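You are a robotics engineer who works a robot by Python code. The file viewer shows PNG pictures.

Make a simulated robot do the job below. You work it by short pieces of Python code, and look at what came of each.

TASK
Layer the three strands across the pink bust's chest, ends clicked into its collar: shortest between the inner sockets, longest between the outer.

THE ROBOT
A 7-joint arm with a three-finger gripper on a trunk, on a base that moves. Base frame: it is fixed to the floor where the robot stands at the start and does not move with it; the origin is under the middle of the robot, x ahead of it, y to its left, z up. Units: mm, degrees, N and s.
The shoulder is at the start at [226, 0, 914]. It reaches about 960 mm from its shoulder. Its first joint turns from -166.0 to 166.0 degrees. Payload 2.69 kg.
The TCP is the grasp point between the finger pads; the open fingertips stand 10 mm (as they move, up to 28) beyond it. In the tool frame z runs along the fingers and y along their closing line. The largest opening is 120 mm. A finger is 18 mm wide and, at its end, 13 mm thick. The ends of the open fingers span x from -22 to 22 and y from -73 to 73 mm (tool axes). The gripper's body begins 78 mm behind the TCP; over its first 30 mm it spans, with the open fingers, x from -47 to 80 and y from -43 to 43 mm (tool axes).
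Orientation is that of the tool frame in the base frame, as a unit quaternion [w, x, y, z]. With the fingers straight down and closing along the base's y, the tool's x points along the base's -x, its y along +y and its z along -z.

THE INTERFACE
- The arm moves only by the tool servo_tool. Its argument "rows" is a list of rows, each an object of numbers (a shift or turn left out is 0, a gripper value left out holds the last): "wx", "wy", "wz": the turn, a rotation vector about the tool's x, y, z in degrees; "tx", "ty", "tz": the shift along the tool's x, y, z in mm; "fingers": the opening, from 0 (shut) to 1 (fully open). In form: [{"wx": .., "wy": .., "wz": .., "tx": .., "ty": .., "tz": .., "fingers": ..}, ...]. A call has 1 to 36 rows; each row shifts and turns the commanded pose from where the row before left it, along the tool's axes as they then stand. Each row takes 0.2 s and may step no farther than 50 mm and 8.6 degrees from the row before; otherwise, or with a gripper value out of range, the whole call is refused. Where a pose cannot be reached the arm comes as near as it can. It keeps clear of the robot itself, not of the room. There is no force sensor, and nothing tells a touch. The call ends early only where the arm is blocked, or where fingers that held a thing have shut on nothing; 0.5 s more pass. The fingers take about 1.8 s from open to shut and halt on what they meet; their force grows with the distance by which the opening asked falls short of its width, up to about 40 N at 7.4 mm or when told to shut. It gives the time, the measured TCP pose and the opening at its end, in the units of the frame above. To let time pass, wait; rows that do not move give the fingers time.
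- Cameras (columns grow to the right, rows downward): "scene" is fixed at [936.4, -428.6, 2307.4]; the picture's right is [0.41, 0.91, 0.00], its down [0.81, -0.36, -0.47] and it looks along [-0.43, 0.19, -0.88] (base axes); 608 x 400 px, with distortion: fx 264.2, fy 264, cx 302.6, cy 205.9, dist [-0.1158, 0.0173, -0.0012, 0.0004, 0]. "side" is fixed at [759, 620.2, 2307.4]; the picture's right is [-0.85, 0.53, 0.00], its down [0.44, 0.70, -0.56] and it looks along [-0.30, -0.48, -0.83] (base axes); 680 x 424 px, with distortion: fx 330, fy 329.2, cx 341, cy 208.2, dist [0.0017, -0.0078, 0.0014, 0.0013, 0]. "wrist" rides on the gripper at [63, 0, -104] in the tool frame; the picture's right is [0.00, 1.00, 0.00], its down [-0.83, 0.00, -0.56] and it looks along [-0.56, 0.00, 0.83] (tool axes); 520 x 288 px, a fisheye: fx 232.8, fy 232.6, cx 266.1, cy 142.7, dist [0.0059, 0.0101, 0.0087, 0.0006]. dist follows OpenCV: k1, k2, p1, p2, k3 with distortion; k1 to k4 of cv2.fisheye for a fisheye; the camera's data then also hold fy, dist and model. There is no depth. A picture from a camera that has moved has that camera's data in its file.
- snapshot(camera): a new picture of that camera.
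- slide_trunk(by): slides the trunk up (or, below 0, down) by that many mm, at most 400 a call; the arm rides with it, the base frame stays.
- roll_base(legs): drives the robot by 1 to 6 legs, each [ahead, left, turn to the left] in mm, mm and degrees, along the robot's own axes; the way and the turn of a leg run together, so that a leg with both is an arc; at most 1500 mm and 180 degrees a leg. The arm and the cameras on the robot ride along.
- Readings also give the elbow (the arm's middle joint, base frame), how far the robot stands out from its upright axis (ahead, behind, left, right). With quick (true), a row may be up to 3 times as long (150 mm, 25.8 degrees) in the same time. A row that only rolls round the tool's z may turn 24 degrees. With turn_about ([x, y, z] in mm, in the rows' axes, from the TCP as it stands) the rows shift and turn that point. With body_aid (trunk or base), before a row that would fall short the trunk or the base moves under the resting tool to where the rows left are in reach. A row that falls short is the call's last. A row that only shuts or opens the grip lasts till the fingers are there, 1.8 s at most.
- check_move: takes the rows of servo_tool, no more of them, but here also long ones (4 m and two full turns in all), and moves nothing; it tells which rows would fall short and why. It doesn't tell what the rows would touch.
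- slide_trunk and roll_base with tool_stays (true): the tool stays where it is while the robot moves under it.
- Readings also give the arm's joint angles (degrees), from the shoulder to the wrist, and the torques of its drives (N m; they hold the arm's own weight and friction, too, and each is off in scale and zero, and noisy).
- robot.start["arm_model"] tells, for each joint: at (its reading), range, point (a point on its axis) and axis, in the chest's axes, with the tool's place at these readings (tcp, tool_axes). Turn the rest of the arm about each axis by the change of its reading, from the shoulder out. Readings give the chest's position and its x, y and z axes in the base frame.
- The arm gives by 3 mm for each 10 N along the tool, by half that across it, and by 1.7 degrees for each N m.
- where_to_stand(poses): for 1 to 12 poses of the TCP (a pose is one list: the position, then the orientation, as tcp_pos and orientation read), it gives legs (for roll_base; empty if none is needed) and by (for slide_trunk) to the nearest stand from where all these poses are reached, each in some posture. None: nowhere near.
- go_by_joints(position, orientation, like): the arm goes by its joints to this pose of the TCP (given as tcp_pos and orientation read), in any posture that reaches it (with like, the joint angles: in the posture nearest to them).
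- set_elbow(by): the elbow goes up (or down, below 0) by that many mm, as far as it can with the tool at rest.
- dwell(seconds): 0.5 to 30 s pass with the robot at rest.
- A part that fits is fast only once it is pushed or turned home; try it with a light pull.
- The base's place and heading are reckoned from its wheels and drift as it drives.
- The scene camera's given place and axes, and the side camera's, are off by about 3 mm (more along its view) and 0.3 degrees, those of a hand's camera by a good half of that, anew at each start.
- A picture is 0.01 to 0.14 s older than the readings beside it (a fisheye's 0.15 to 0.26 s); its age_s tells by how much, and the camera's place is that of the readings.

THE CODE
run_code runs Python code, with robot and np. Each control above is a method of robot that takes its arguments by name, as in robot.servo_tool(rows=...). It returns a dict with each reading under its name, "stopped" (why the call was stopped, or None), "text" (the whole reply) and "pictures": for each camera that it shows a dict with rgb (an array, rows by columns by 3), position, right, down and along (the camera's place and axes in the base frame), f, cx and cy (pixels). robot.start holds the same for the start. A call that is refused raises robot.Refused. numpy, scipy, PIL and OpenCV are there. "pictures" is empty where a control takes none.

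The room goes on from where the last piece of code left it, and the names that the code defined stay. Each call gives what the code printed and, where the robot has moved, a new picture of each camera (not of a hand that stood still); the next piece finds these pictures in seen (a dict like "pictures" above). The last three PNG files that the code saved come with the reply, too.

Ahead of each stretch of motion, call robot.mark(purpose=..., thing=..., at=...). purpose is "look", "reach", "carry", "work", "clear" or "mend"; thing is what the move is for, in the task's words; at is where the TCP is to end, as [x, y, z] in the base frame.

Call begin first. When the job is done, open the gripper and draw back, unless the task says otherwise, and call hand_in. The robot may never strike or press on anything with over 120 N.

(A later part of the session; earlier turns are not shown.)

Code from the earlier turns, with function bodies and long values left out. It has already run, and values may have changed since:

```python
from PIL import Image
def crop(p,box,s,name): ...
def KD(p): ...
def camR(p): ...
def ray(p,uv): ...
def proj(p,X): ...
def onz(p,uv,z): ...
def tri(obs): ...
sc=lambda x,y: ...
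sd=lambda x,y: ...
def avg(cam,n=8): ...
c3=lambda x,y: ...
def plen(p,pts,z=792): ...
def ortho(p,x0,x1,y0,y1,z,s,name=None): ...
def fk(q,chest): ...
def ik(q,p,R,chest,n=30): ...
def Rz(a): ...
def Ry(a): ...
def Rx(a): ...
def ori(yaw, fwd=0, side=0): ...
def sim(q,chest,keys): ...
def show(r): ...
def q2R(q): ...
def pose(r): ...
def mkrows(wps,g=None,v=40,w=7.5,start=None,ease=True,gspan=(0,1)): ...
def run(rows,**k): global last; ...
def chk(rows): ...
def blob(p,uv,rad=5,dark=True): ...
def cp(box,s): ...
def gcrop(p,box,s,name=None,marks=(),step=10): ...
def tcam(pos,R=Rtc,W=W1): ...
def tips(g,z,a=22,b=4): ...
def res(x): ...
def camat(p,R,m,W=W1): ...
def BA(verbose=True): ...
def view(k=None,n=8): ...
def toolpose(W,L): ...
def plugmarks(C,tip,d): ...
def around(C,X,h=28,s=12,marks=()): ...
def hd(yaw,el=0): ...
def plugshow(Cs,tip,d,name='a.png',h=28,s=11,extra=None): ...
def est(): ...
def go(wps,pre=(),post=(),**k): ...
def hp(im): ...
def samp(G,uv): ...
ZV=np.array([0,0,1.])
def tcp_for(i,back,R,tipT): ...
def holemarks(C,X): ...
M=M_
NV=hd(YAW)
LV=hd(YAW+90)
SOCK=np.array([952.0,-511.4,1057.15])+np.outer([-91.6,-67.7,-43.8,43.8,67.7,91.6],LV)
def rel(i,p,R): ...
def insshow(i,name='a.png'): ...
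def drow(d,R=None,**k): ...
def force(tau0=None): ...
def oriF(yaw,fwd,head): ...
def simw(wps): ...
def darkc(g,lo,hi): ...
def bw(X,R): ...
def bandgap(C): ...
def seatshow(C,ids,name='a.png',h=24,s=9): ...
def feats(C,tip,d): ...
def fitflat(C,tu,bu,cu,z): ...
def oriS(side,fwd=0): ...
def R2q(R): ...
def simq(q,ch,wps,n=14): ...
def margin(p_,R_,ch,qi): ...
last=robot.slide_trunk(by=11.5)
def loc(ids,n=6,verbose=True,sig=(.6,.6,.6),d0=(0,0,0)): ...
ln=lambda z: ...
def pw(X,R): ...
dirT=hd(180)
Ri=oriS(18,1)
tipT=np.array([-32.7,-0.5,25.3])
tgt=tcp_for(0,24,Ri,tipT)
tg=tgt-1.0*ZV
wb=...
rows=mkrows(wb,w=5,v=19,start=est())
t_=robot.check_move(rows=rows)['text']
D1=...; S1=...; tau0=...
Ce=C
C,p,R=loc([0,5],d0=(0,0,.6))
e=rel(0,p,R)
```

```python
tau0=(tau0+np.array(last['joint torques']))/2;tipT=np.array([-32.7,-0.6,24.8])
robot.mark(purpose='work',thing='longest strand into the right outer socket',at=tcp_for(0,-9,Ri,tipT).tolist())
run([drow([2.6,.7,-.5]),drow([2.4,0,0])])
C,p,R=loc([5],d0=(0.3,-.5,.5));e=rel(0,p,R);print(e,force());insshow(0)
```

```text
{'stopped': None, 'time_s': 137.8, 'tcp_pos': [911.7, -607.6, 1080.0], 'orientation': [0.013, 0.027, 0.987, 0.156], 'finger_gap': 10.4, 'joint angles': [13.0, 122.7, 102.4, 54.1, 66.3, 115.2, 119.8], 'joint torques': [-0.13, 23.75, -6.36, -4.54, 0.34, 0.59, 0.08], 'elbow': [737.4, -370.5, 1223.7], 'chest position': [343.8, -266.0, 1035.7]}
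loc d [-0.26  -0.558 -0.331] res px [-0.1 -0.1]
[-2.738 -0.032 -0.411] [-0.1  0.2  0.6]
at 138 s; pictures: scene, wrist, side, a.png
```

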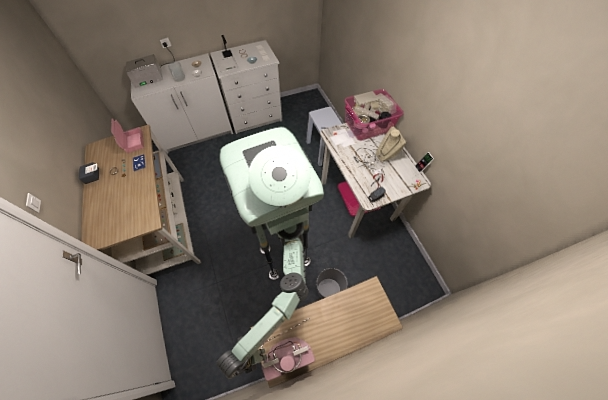

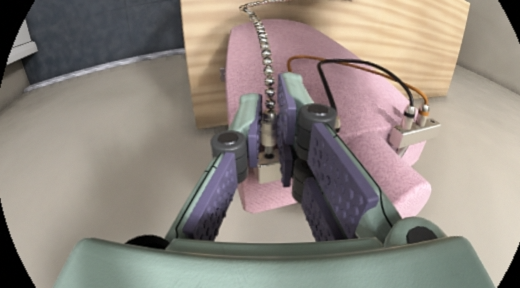

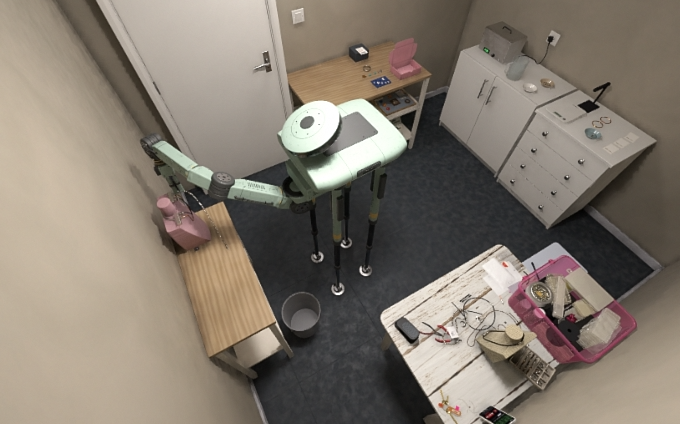

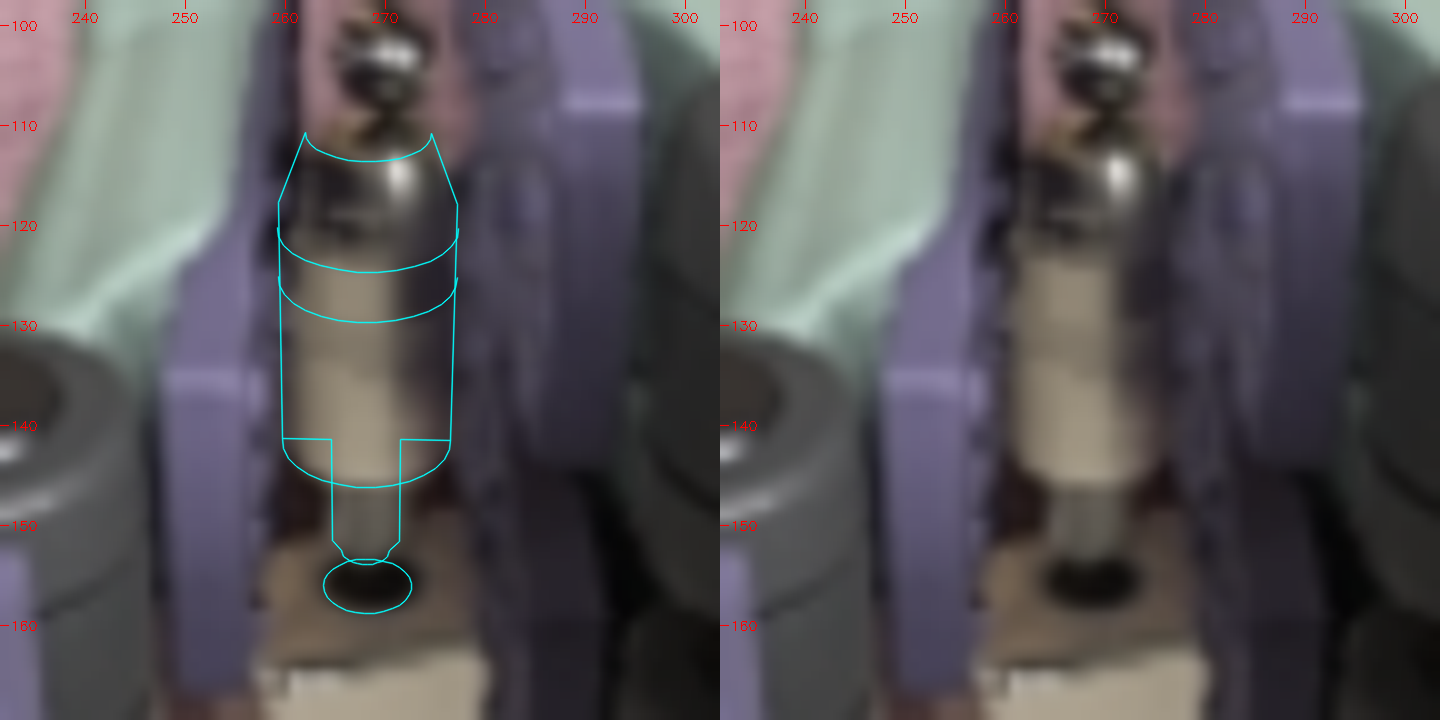

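```python
run([drow([2,.3,0]),drow([2,0,0]),drow([2,0,0]),drow([2,0,0])])
C,p,R=loc([5],d0=(0,-.5,.3));e=rel(0,p,R);print(e,force());insshow(0)
```

```text
{'stopped': None, 'time_s': 139.0, 'tcp_pos': [916.9, -608.4, 1079.7], 'orientation': [0.011, 0.028, 0.987, 0.157], 'finger_gap': 10.4, 'joint angles': [14.0, 122.1, 102.9, 51.6, 67.1, 115.8, 121.4], 'joint torques': [-1.25, 22.78, -5.09, -5.6, 1.58, -0.42, 0.06], 'elbow': [734.5, -374.9, 1221.0], 'chest position': [344.2, -267.0, 1034.7]}
loc d [-0.319 -0.201  0.57 ] res px [ 0.1 -0. ]
[3.575 0.166 0.121] [ 6.3 -0.3 -0.1]
at 139 s; pictures: scene, wrist, side, a.png
```

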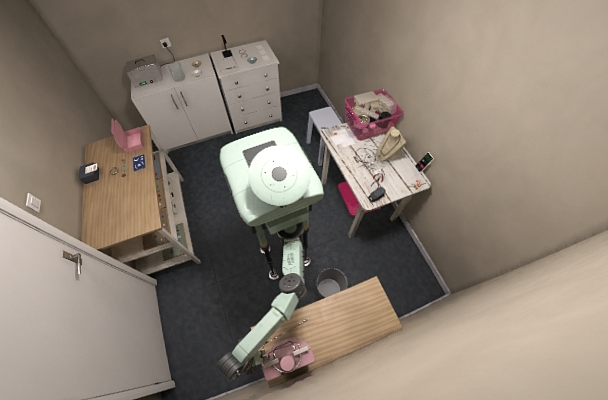

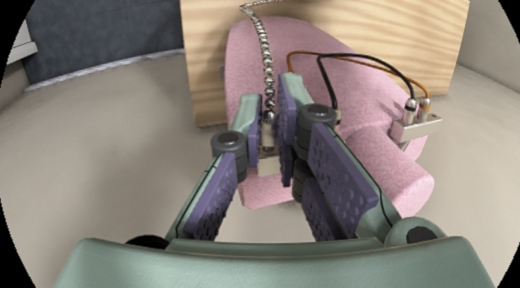

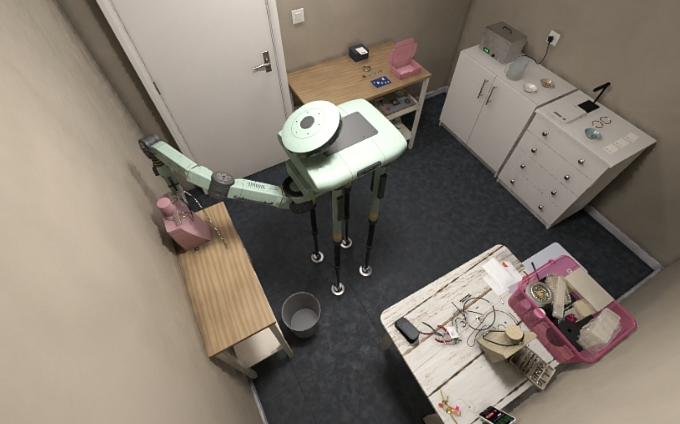

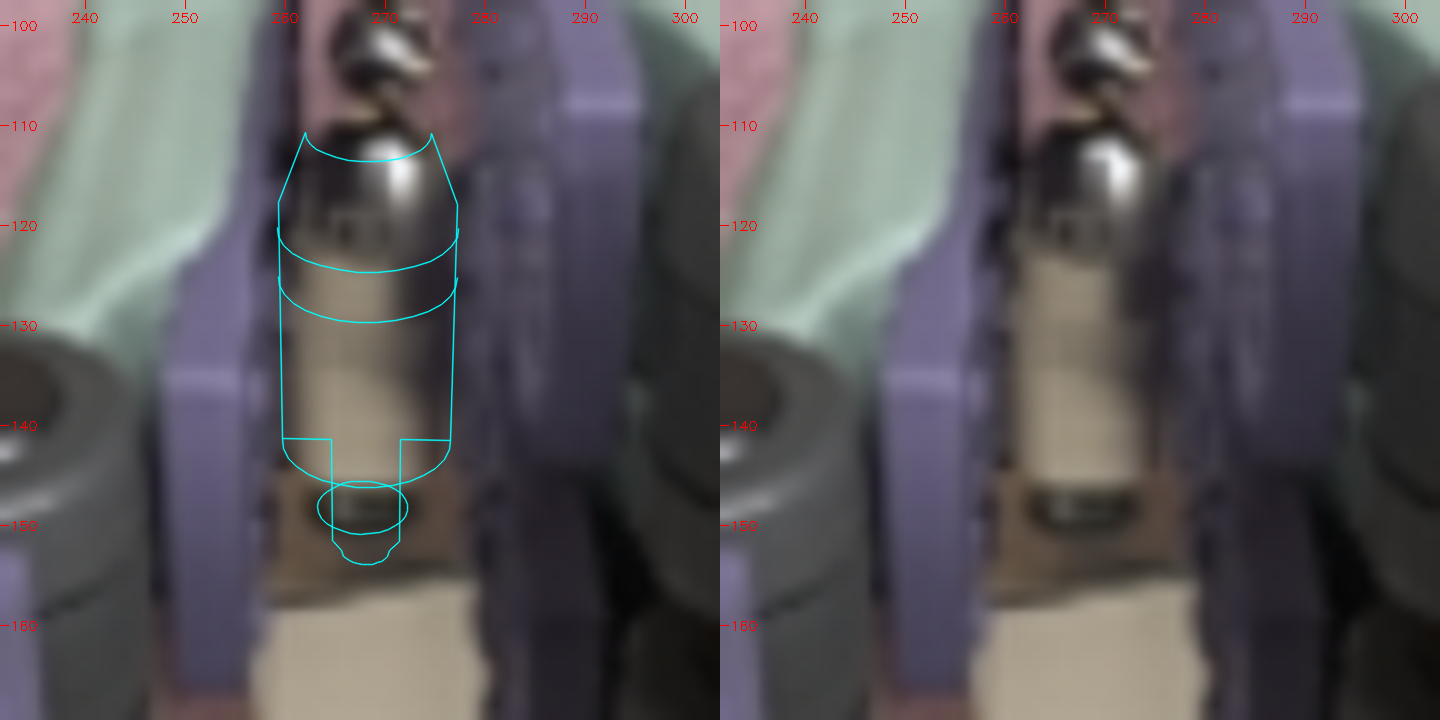

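```python
run([drow([2.5,.1,0]),drow([2.5,.1,0]),drow([2,0,0]),drow([2,0,0]),drow([1.4,0,0])])
C,p,R=loc([5],d0=(0.3,-.5,.5));e=rel(0,p,R);F=force();print(e,F);insshow(0)
```

```text
{'stopped': None, 'time_s': 140.0, 'tcp_pos': [922.5, -608.0, 1081.2], 'orientation': [0.003, 0.028, 0.987, 0.157], 'finger_gap': 10.4, 'joint angles': [15.6, 122.1, 105.7, 48.5, 65.9, 115.9, 123.7], 'joint torques': [-4.35, 23.26, -2.56, -8.33, 4.0, -2.42, 0.12], 'elbow': [732.5, -382.6, 1218.9], 'chest position': [343.0, -266.9, 1036.3]}
loc d [ 0.253 -0.226  1.072] res px [0.1 0. ]
[8.504 0.001 0.677] [19.2 -1.1  0.6]
at 140 s; pictures: scene, wrist, side, a.png
```

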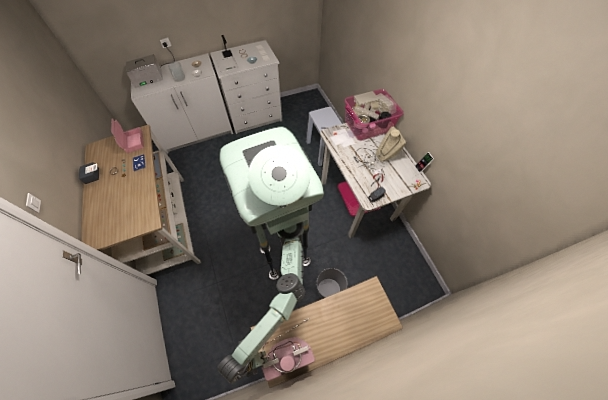

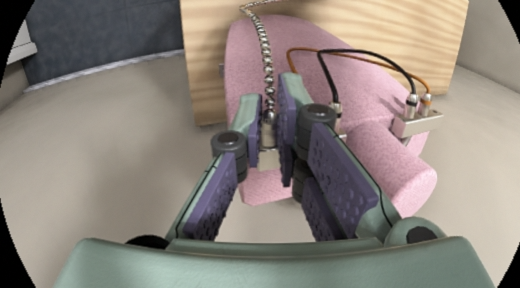

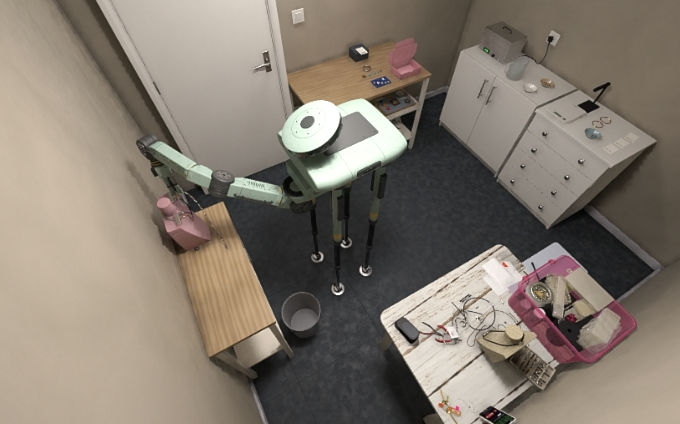

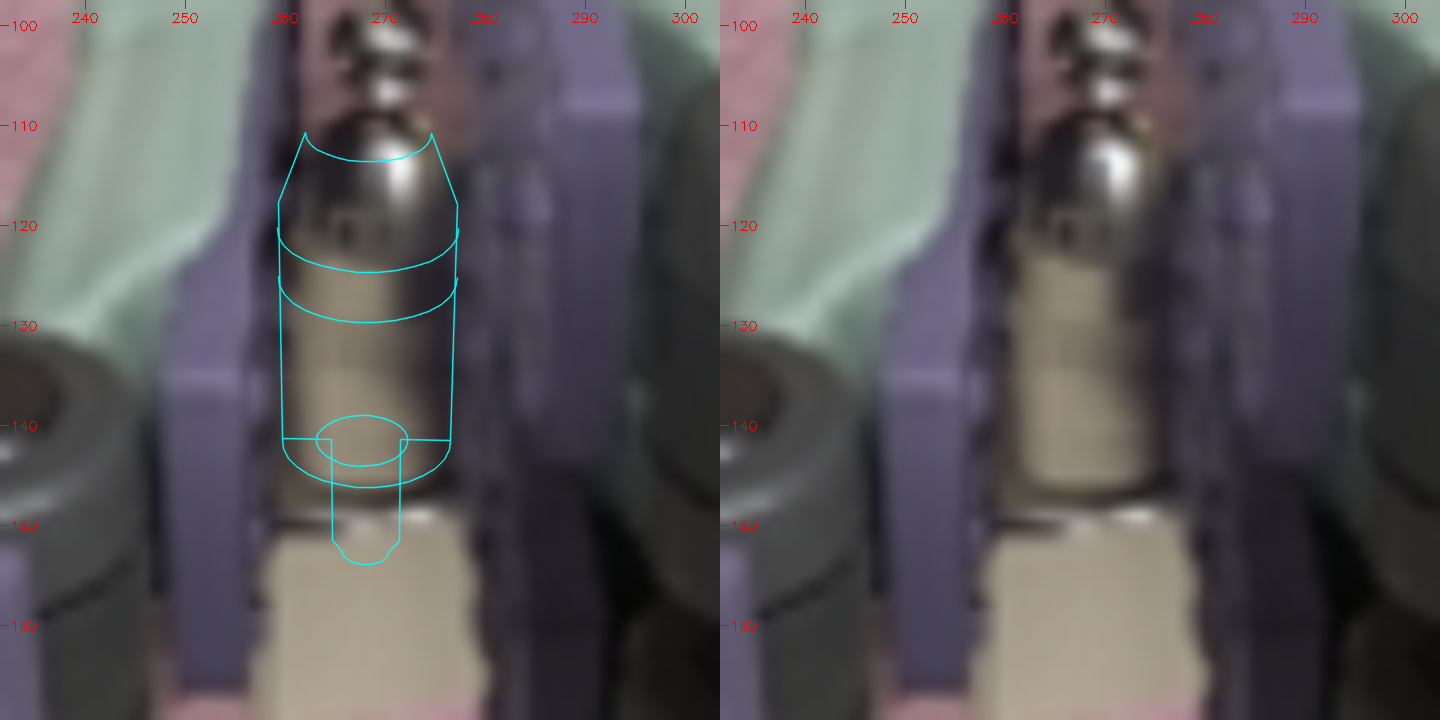

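```python
run([drow([1.5,0,0])]);F=force();print(F)
robot.mark(purpose='work',thing='longest strand, light pull on first end',at=(p-2*NV).tolist())
run([drow([-(F[0]*.4+2.5)*k,0,0]) for k in(.35,.35,.18,.12)])
C,p,R=loc([5],d0=(0.3,-.5,.5));e=rel(0,p,R);F=force();print(e,F);insshow(0)
D1=avg('side',4);S1=avg('scene',4)
Image.fromarray(np.hstack([ortho(S1,790,900,-450,-340,792,5),ortho(D1,790,900,-450,-340,792,5),ortho(Ce,790,900,-450,-340,804,5)])).save('b.png')
```

```text
{'stopped': None, 'time_s': 140.5, 'tcp_pos': [922.8, -608.3, 1081.3], 'orientation': [0.001, 0.028, 0.987, 0.159], 'finger_gap': 10.4, 'joint angles': [16.2, 121.8, 106.0, 47.4, 66.0, 116.4, 124.1], 'joint torques': [-4.85, 23.49, -2.76, -9.16, 4.66, -3.67, 0.17], 'elbow': [734.7, -384.9, 1218.1], 'chest position': [342.6, -266.6, 1036.3]}
[24.2 -3.6  1.4]
{'stopped': None, 'time_s': 141.5, 'tcp_pos': [920.9, -607.6, 1080.7], 'orientation': [0.016, 0.028, 0.987, 0.155], 'finger_gap': 10.4, 'joint angles': [14.2, 123.0, 105.0, 51.6, 65.9, 114.5, 122.1], 'joint torques': [0.02, 23.0, -6.18, -3.74, -0.43, 1.8, -0.07], 'elbow': [734.3, -372.9, 1226.3], 'chest position': [344.7, -265.3, 1035.7]}
loc d [ 0.571 -0.921 -0.109] res px [-0.1  0. ]
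[ 8.465 -0.194  0.326] [-5.2  2.9 -0.5]
at 141 s; pictures: scene, wrist, side, a.png, b.png
```

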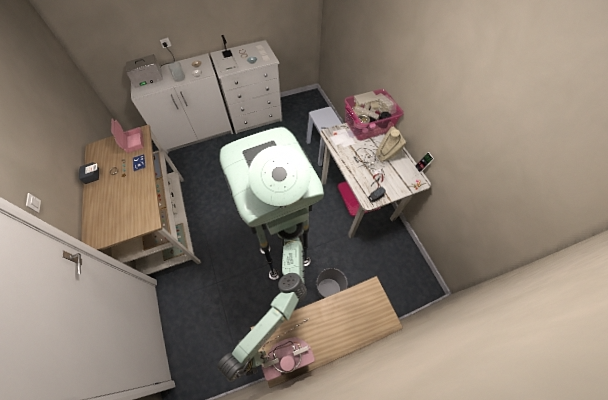

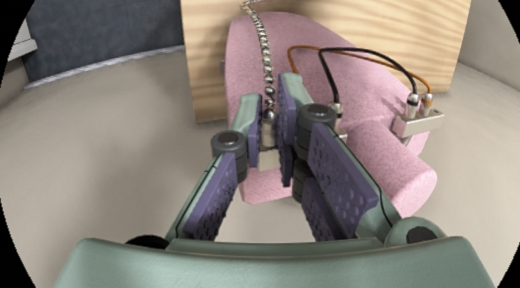

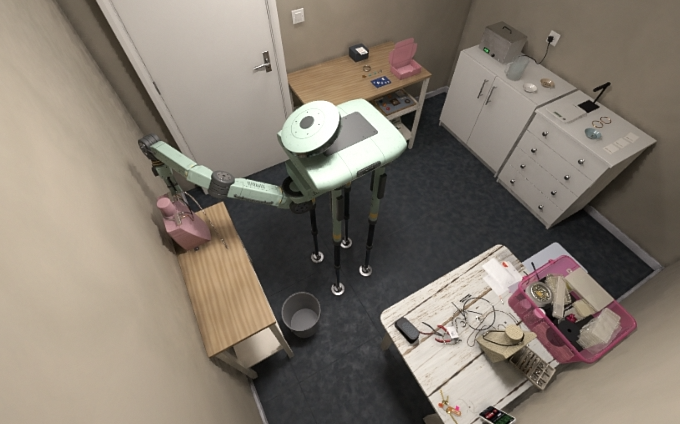

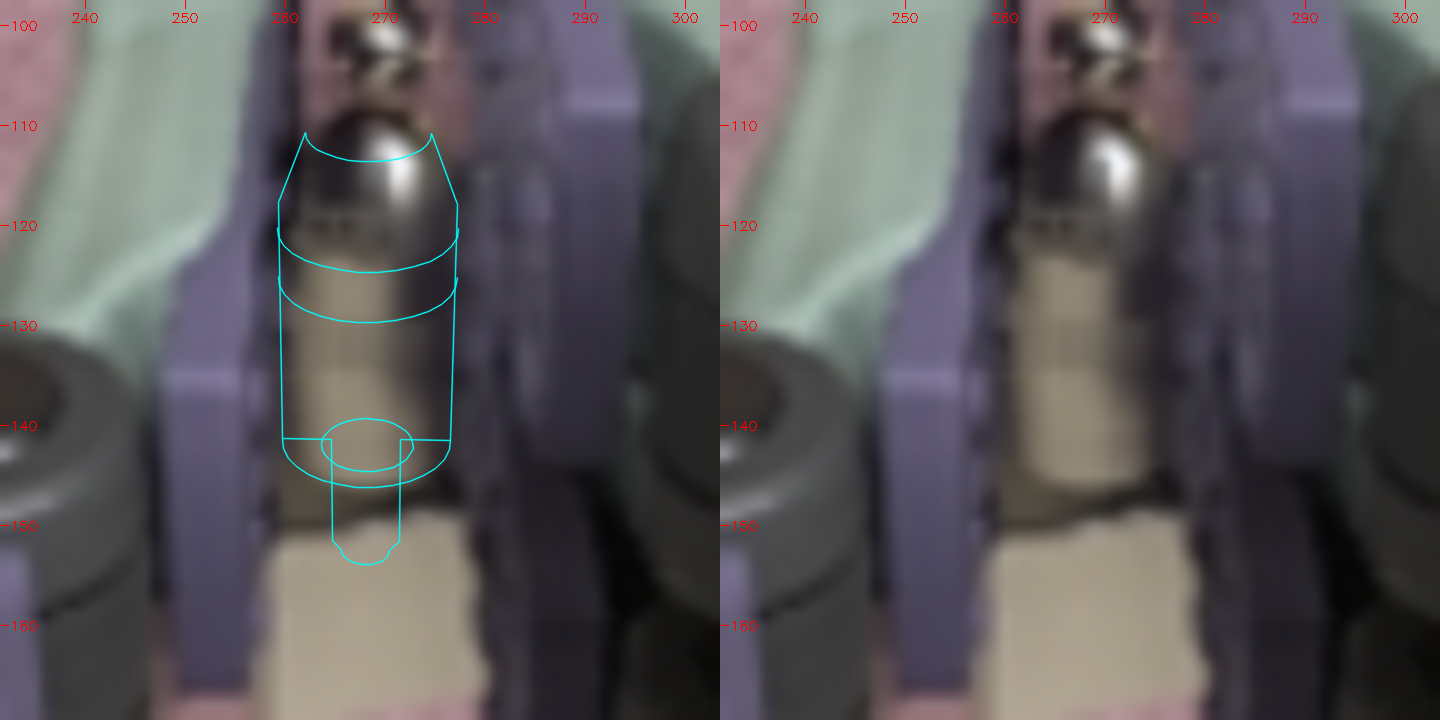

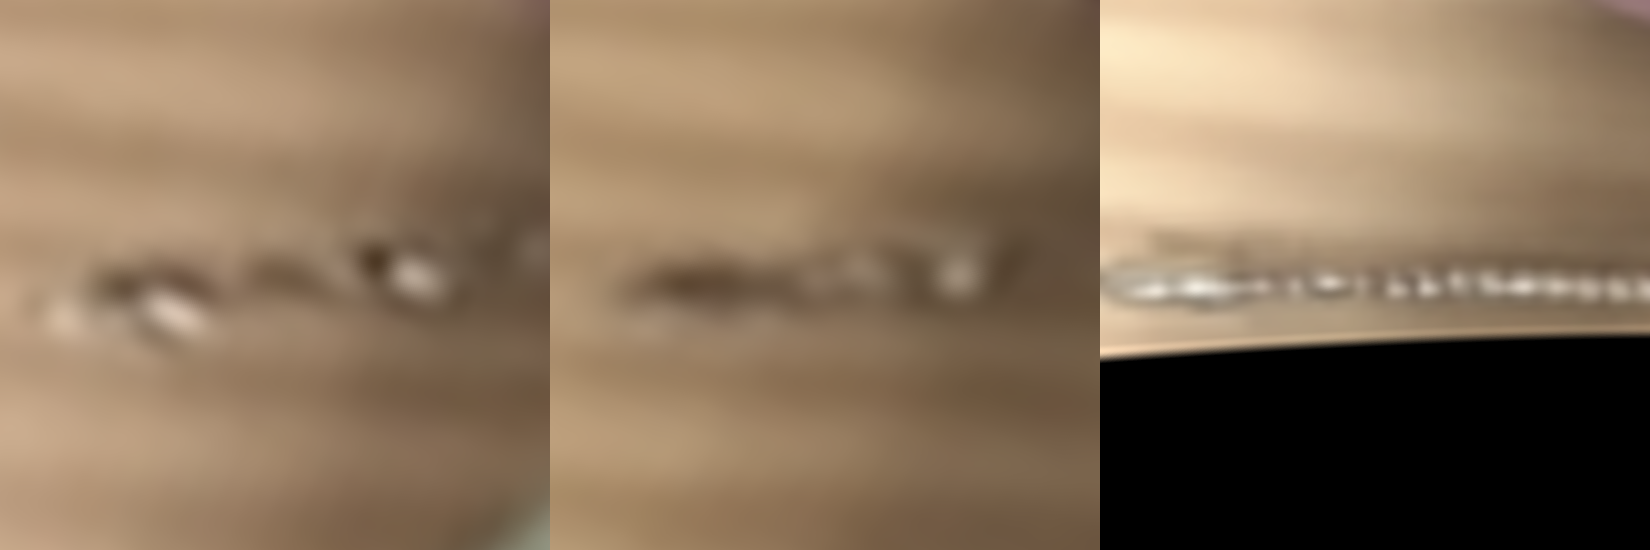

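```python
robot.mark(purpose='clear',thing='longest strand, first end',at=(p+[-8,-3,16]).tolist())
pc=p+.5*NV
rows=[drow([1.9,0,0]),{'fingers':14.5/120}]+mkrows([(pc-5*Ri[:,2]-1*NV,oriS(17.5,1.5)),(pc-16*Ri[:,2]-8*NV,oriS(14,3))],start=(pc,Ri),v=7,ease=False);chk(rows)
run(rows)
C,p,R=loc([5],d0=(0.5,-.5,.5));seatshow(C,[0,2,3,4],s=7)
tipW=np.array([838.5,-345,804.]);yw=95;Rg=ori(yw);tgt=tipW-Rg@np.array([-31.7,-0.3,48])
robot.mark(purpose='reach',thing='longest strand, second end',at=tgt.tolist())
rows=mkrows([([865,-575,1112],ori(10,5,5)),([815,-420,1050],ori(60,3)),(tgt+[-3,0,50],ori(yw-5)),(tgt,Rg)],w=8.4,g=22/120,start=est());chk(rows)
run(rows)
C17=view();p,R=est();print(p,tgt,R.T@(tipW-p))
plugshow([C17],tipW,hd(yw),'b.png',s=12)
```

```text
5 every row is in reach
{'stopped': None, 'time_s': 143.1, 'tcp_pos': [913.9, -612.4, 1095.9], 'orientation': [0.027, 0.03, 0.992, 0.121], 'finger_gap': 14.3, 'joint angles': [11.2, 123.7, 99.4, 54.9, 66.4, 113.1, 119.5], 'joint torques': [0.47, 22.37, -6.54, -4.79, 0.13, 0.28, 0.08], 'elbow': [732.0, -361.1, 1232.0], 'chest position': [344.2, -265.3, 1036.0]}
loc d [ 0.631 -0.268  1.158] res px [0.1 0.1]
15 every row is in reach
{'stopped': None, 'time_s': 146.7, 'tcp_pos': [839.8, -377.5, 851.8], 'orientation': [-0.001, 0.738, -0.675, 0.0], 'finger_gap': 23.0, 'joint angles': [-45.8, 104.9, 90.1, 121.3, 77.3, 82.3, 10.3], 'joint torques': [0.11, 15.48, -9.77, -2.23, -0.04, 0.0, 0.07], 'elbow': [713.2, -41.8, 1124.5], 'chest position': [343.1, -267.6, 1035.0]}
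[ 839.94  -377.436  851.463] [ 840.964 -376.606  852.   ] [-32.365  -1.432  47.512]
at 147 s; pictures: scene, wrist, side, a.png, b.png
```

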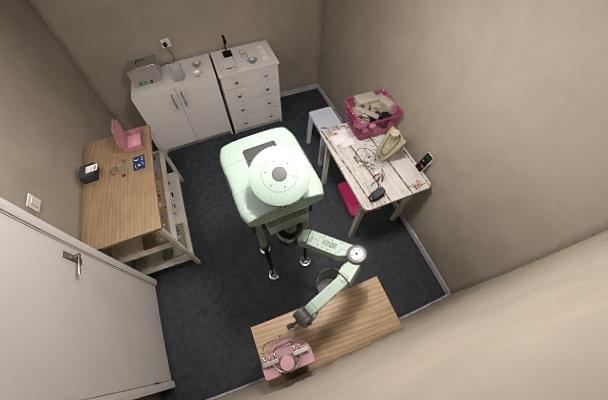

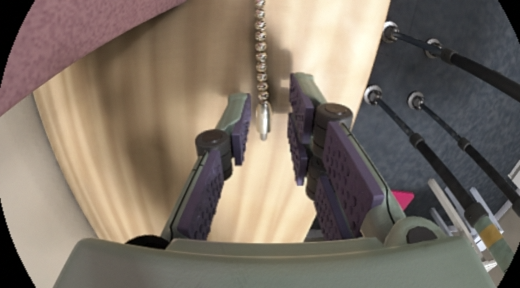

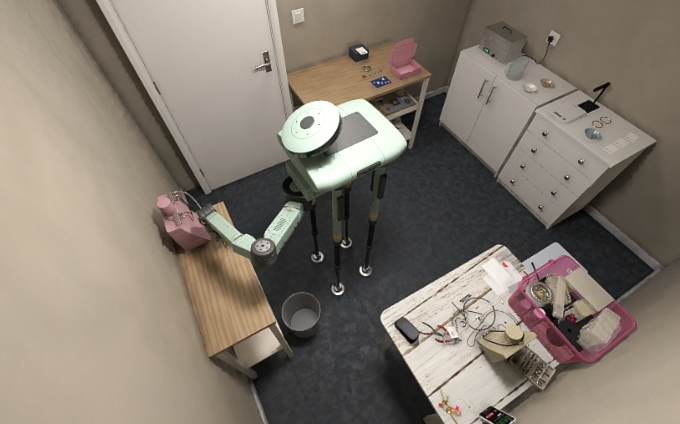

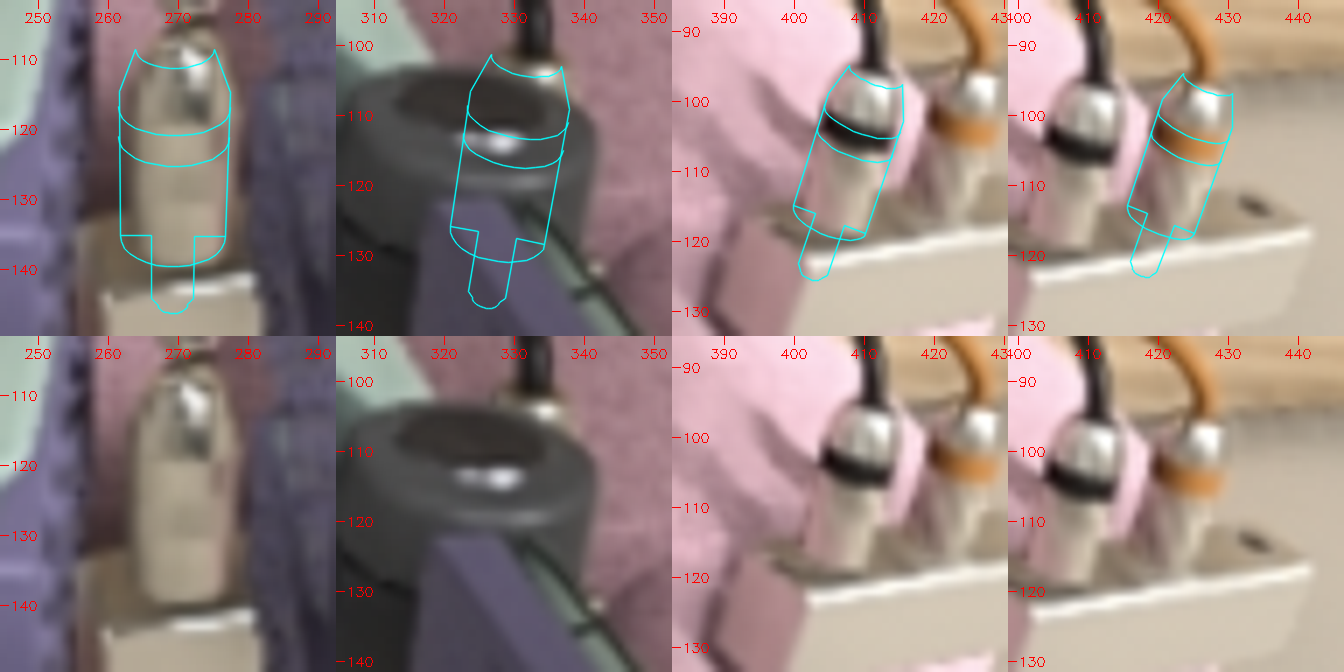

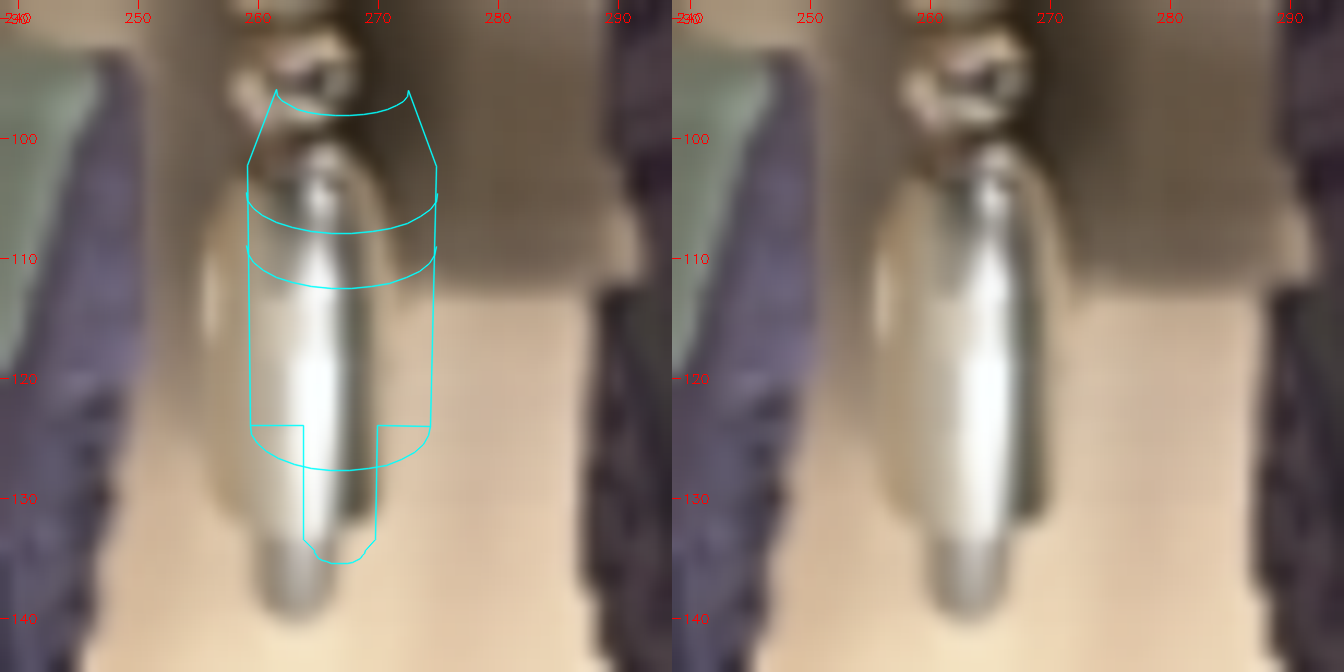

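```python
tipW,yw=fitflat(C17,(263.1,140.6),(263.3,115.8),(263.3,102),804.0)
Rg=ori(yw);tgt=tipW-Rg@np.array([-31.8,-0.3,25.0])
robot.mark(purpose='reach',thing='longest strand, second end',at=tgt.tolist())
go([(tgt+[0,0,8],Rg),(tgt,Rg)],v=7,start=(p,R))
C18=view();p,R=est();print(p,tgt,R.T@(tipW-p))
T=camat(np.zeros(3),np.eye(3),M,C18)
plugshow([T],[-31.8,-0.5,25.2],hd(180),h=36,s=10)
```

```text
fit [ 840.887 -340.314   94.581] [ 0.  -0.2 -0.1  0.2  0.  -0. ]
{'stopped': None, 'time_s': 148.0, 'tcp_pos': [844.0, -370.4, 828.4], 'orientation': [-0.001, 0.735, -0.678, 0.0], 'finger_gap': 23.0, 'joint angles': [-46.2, 103.3, 92.9, 121.5, 80.1, 80.7, 11.3], 'joint torques': [-0.28, 15.45, -9.76, -1.83, -0.02, -0.07, 0.04], 'elbow': [712.3, -36.8, 1115.0], 'chest position': [343.1, -267.6, 1035.0]}
[ 843.329 -371.123  828.44 ] [ 843.128 -372.036  829.   ] [-30.891   0.034  24.459]
at 148 s; pictures: scene, wrist, side, a.png
```

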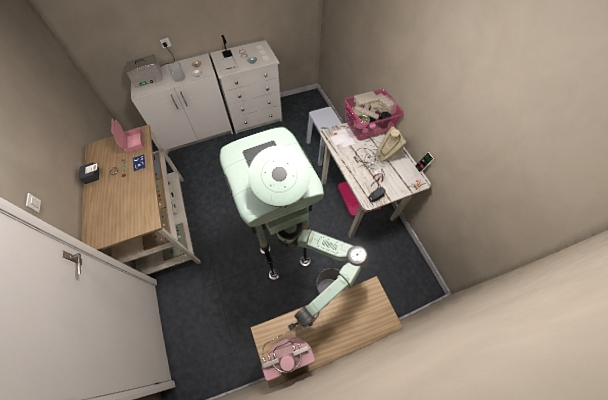

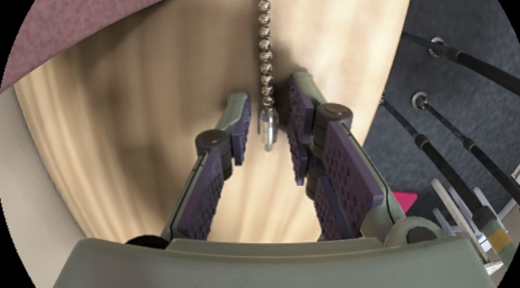

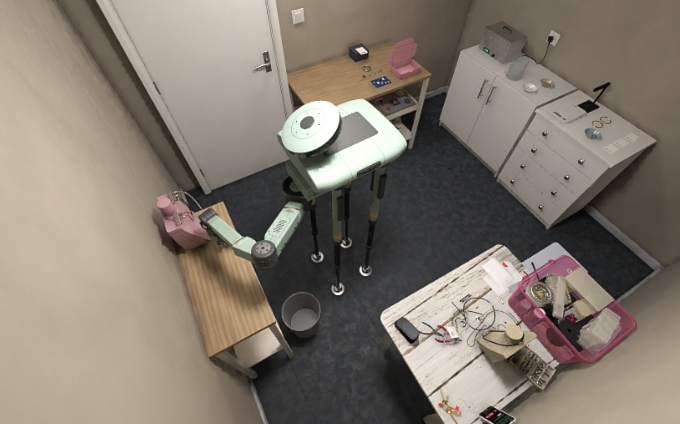

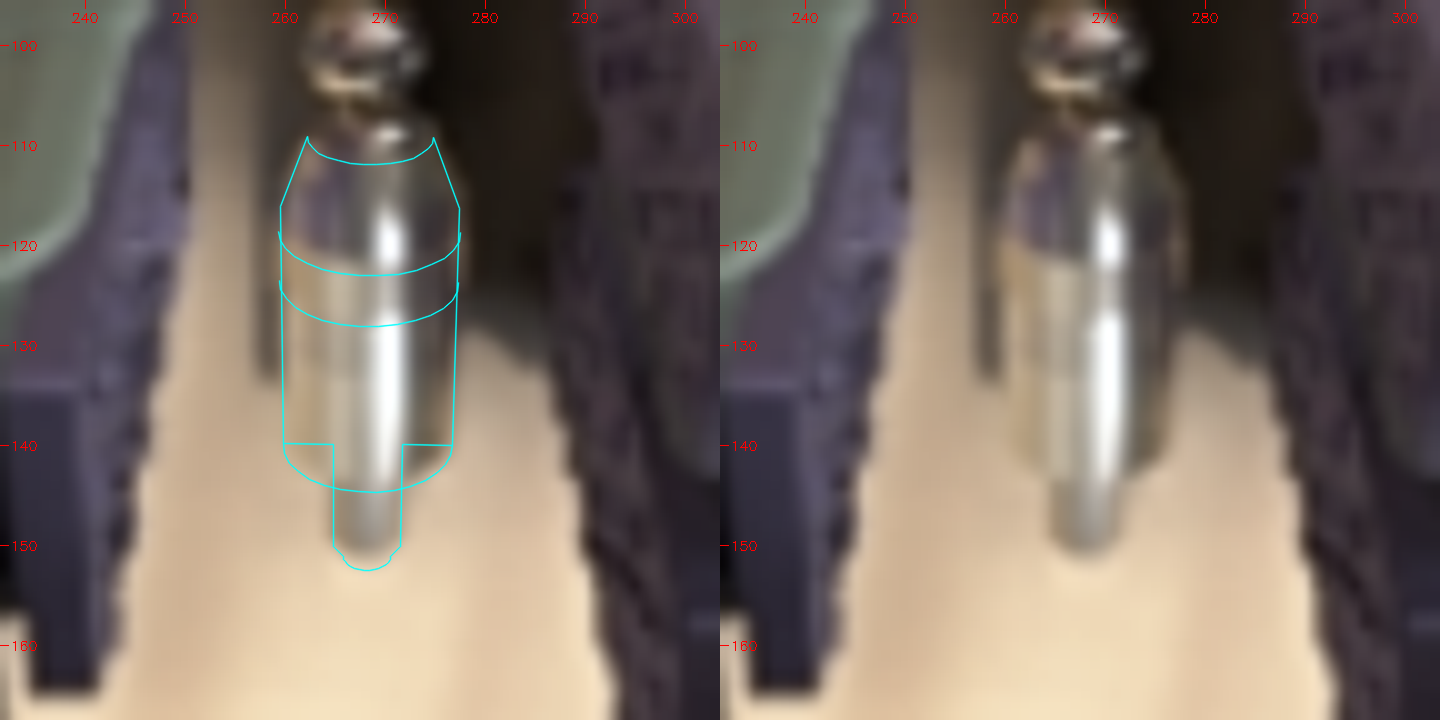

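```python
run([{'tx':0.5},{'fingers':0.0}])
C=view();p,R=est();print(p,R.T@(tipW-p))
T=camat(np.zeros(3),np.eye(3),M,C)
plugshow([T],[-31.8,-0.5,24.8],hd(180),h=36,s=10)
```

```text
{'stopped': None, 'time_s': 149.1, 'tcp_pos': [843.7, -372.9, 828.8], 'orientation': [-0.001, 0.735, -0.678, 0.0], 'finger_gap': 10.7, 'joint angles': [-46.1, 103.3, 92.9, 121.6, 80.1, 80.7, 11.2], 'joint torques': [-0.09, 15.65, -9.58, -1.82, 0.0, 0.04, 0.0], 'elbow': [713.3, -39.9, 1116.1], 'chest position': [343.1, -267.6, 1035.0]}
[ 842.886 -372.617  828.428] [-32.351  -0.523  24.442]
at 149 s; pictures: scene, wrist, side, a.png
```

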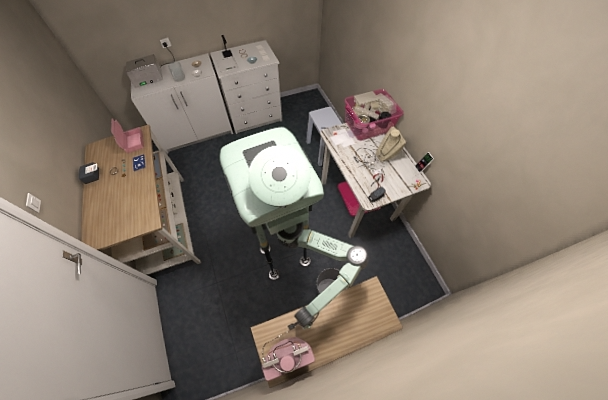

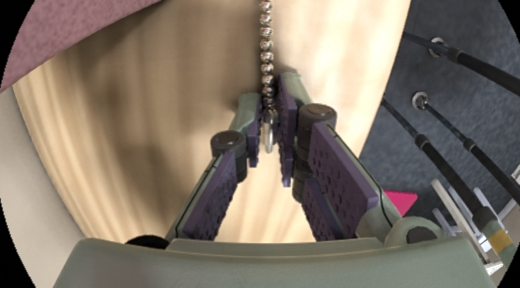

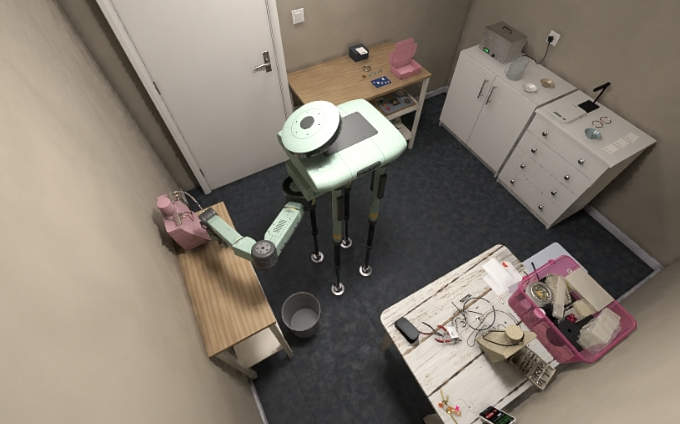

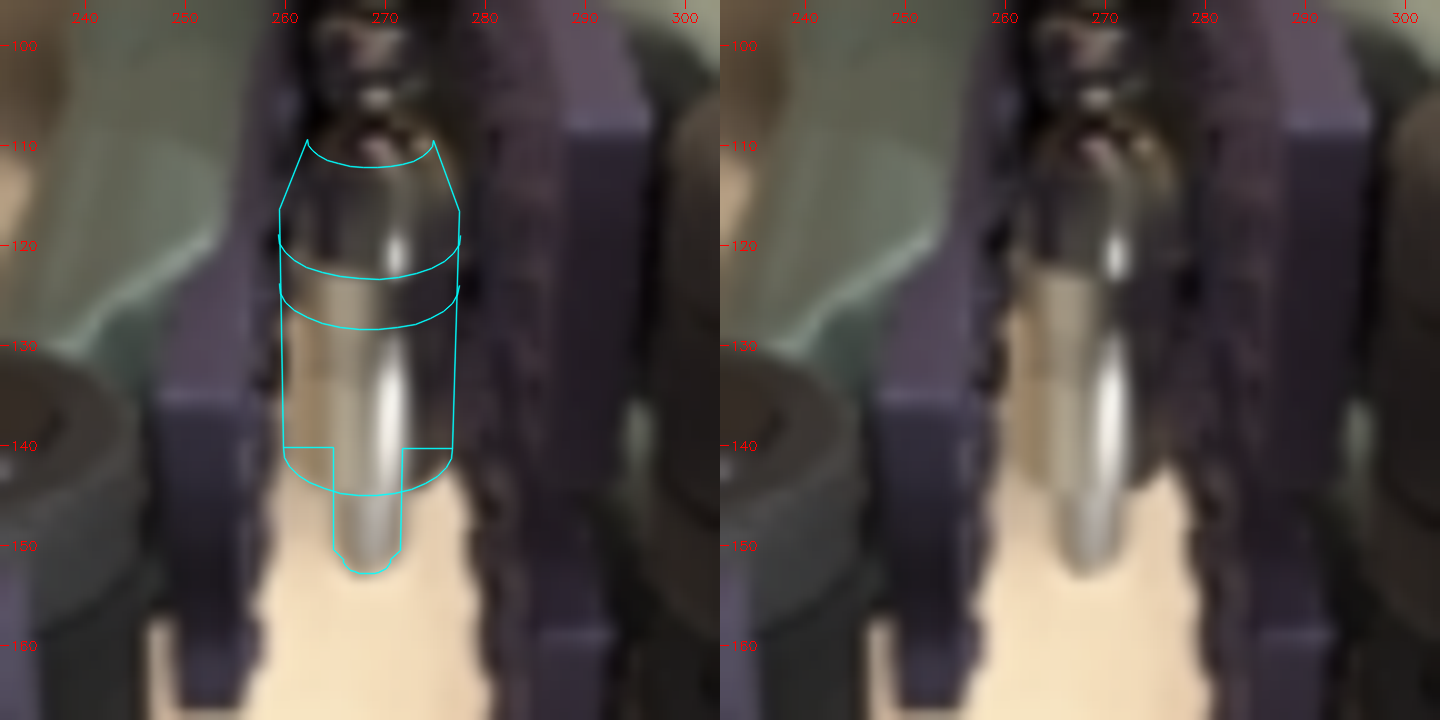

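```python
tipT=np.array([-32.0,-0.45,24.6]);dirT=hd(180)
Ri=oriS(-18,.7);tgt=tcp_for(5,14,Ri,tipT)+.7*LV-.5*ZV
wps=[([842,-375,870],ori(90)),([838,-385,975],ori(45,0,-5)),([855,-404,1068],oriS(-15,.7)@Rz(-6)),(tgt-22*NV,Ri),(tgt,Ri)]
rows=mkrows(wps,w=7,v=26,start=est());chk(rows)
robot.mark(purpose='carry',thing='longest strand to the left outer socket',at=tgt.tolist())
run(rows)
C,p,R=loc([5],d0=(0,-.5,.4));e=rel(5,p,R);print(e);insshow(5);tau0=np.array(last['joint torques'])
seatshow(C,[1,2,3],'b.png',s=9)
```

```text
18 every row is in reach
{'stopped': None, 'time_s': 153.2, 'tcp_pos': [913.4, -409.3, 1078.0], 'orientation': [0.001, 0.026, 0.987, -0.156], 'finger_gap': 10.7, 'joint angles': [-39.0, 102.9, 61.8, 93.7, 64.8, 100.5, 118.3], 'joint torques': [0.42, 18.56, -9.34, -2.21, -0.19, -0.51, 0.04], 'elbow': [734.9, -70.6, 1132.9], 'chest position': [343.8, -266.2, 1036.2]}
loc d [-0.114 -0.71   0.373] res px [-0. -0.]
[-12.246  -0.496  -1.576]
at 153 s; pictures: scene, wrist, side, a.png, b.png
```

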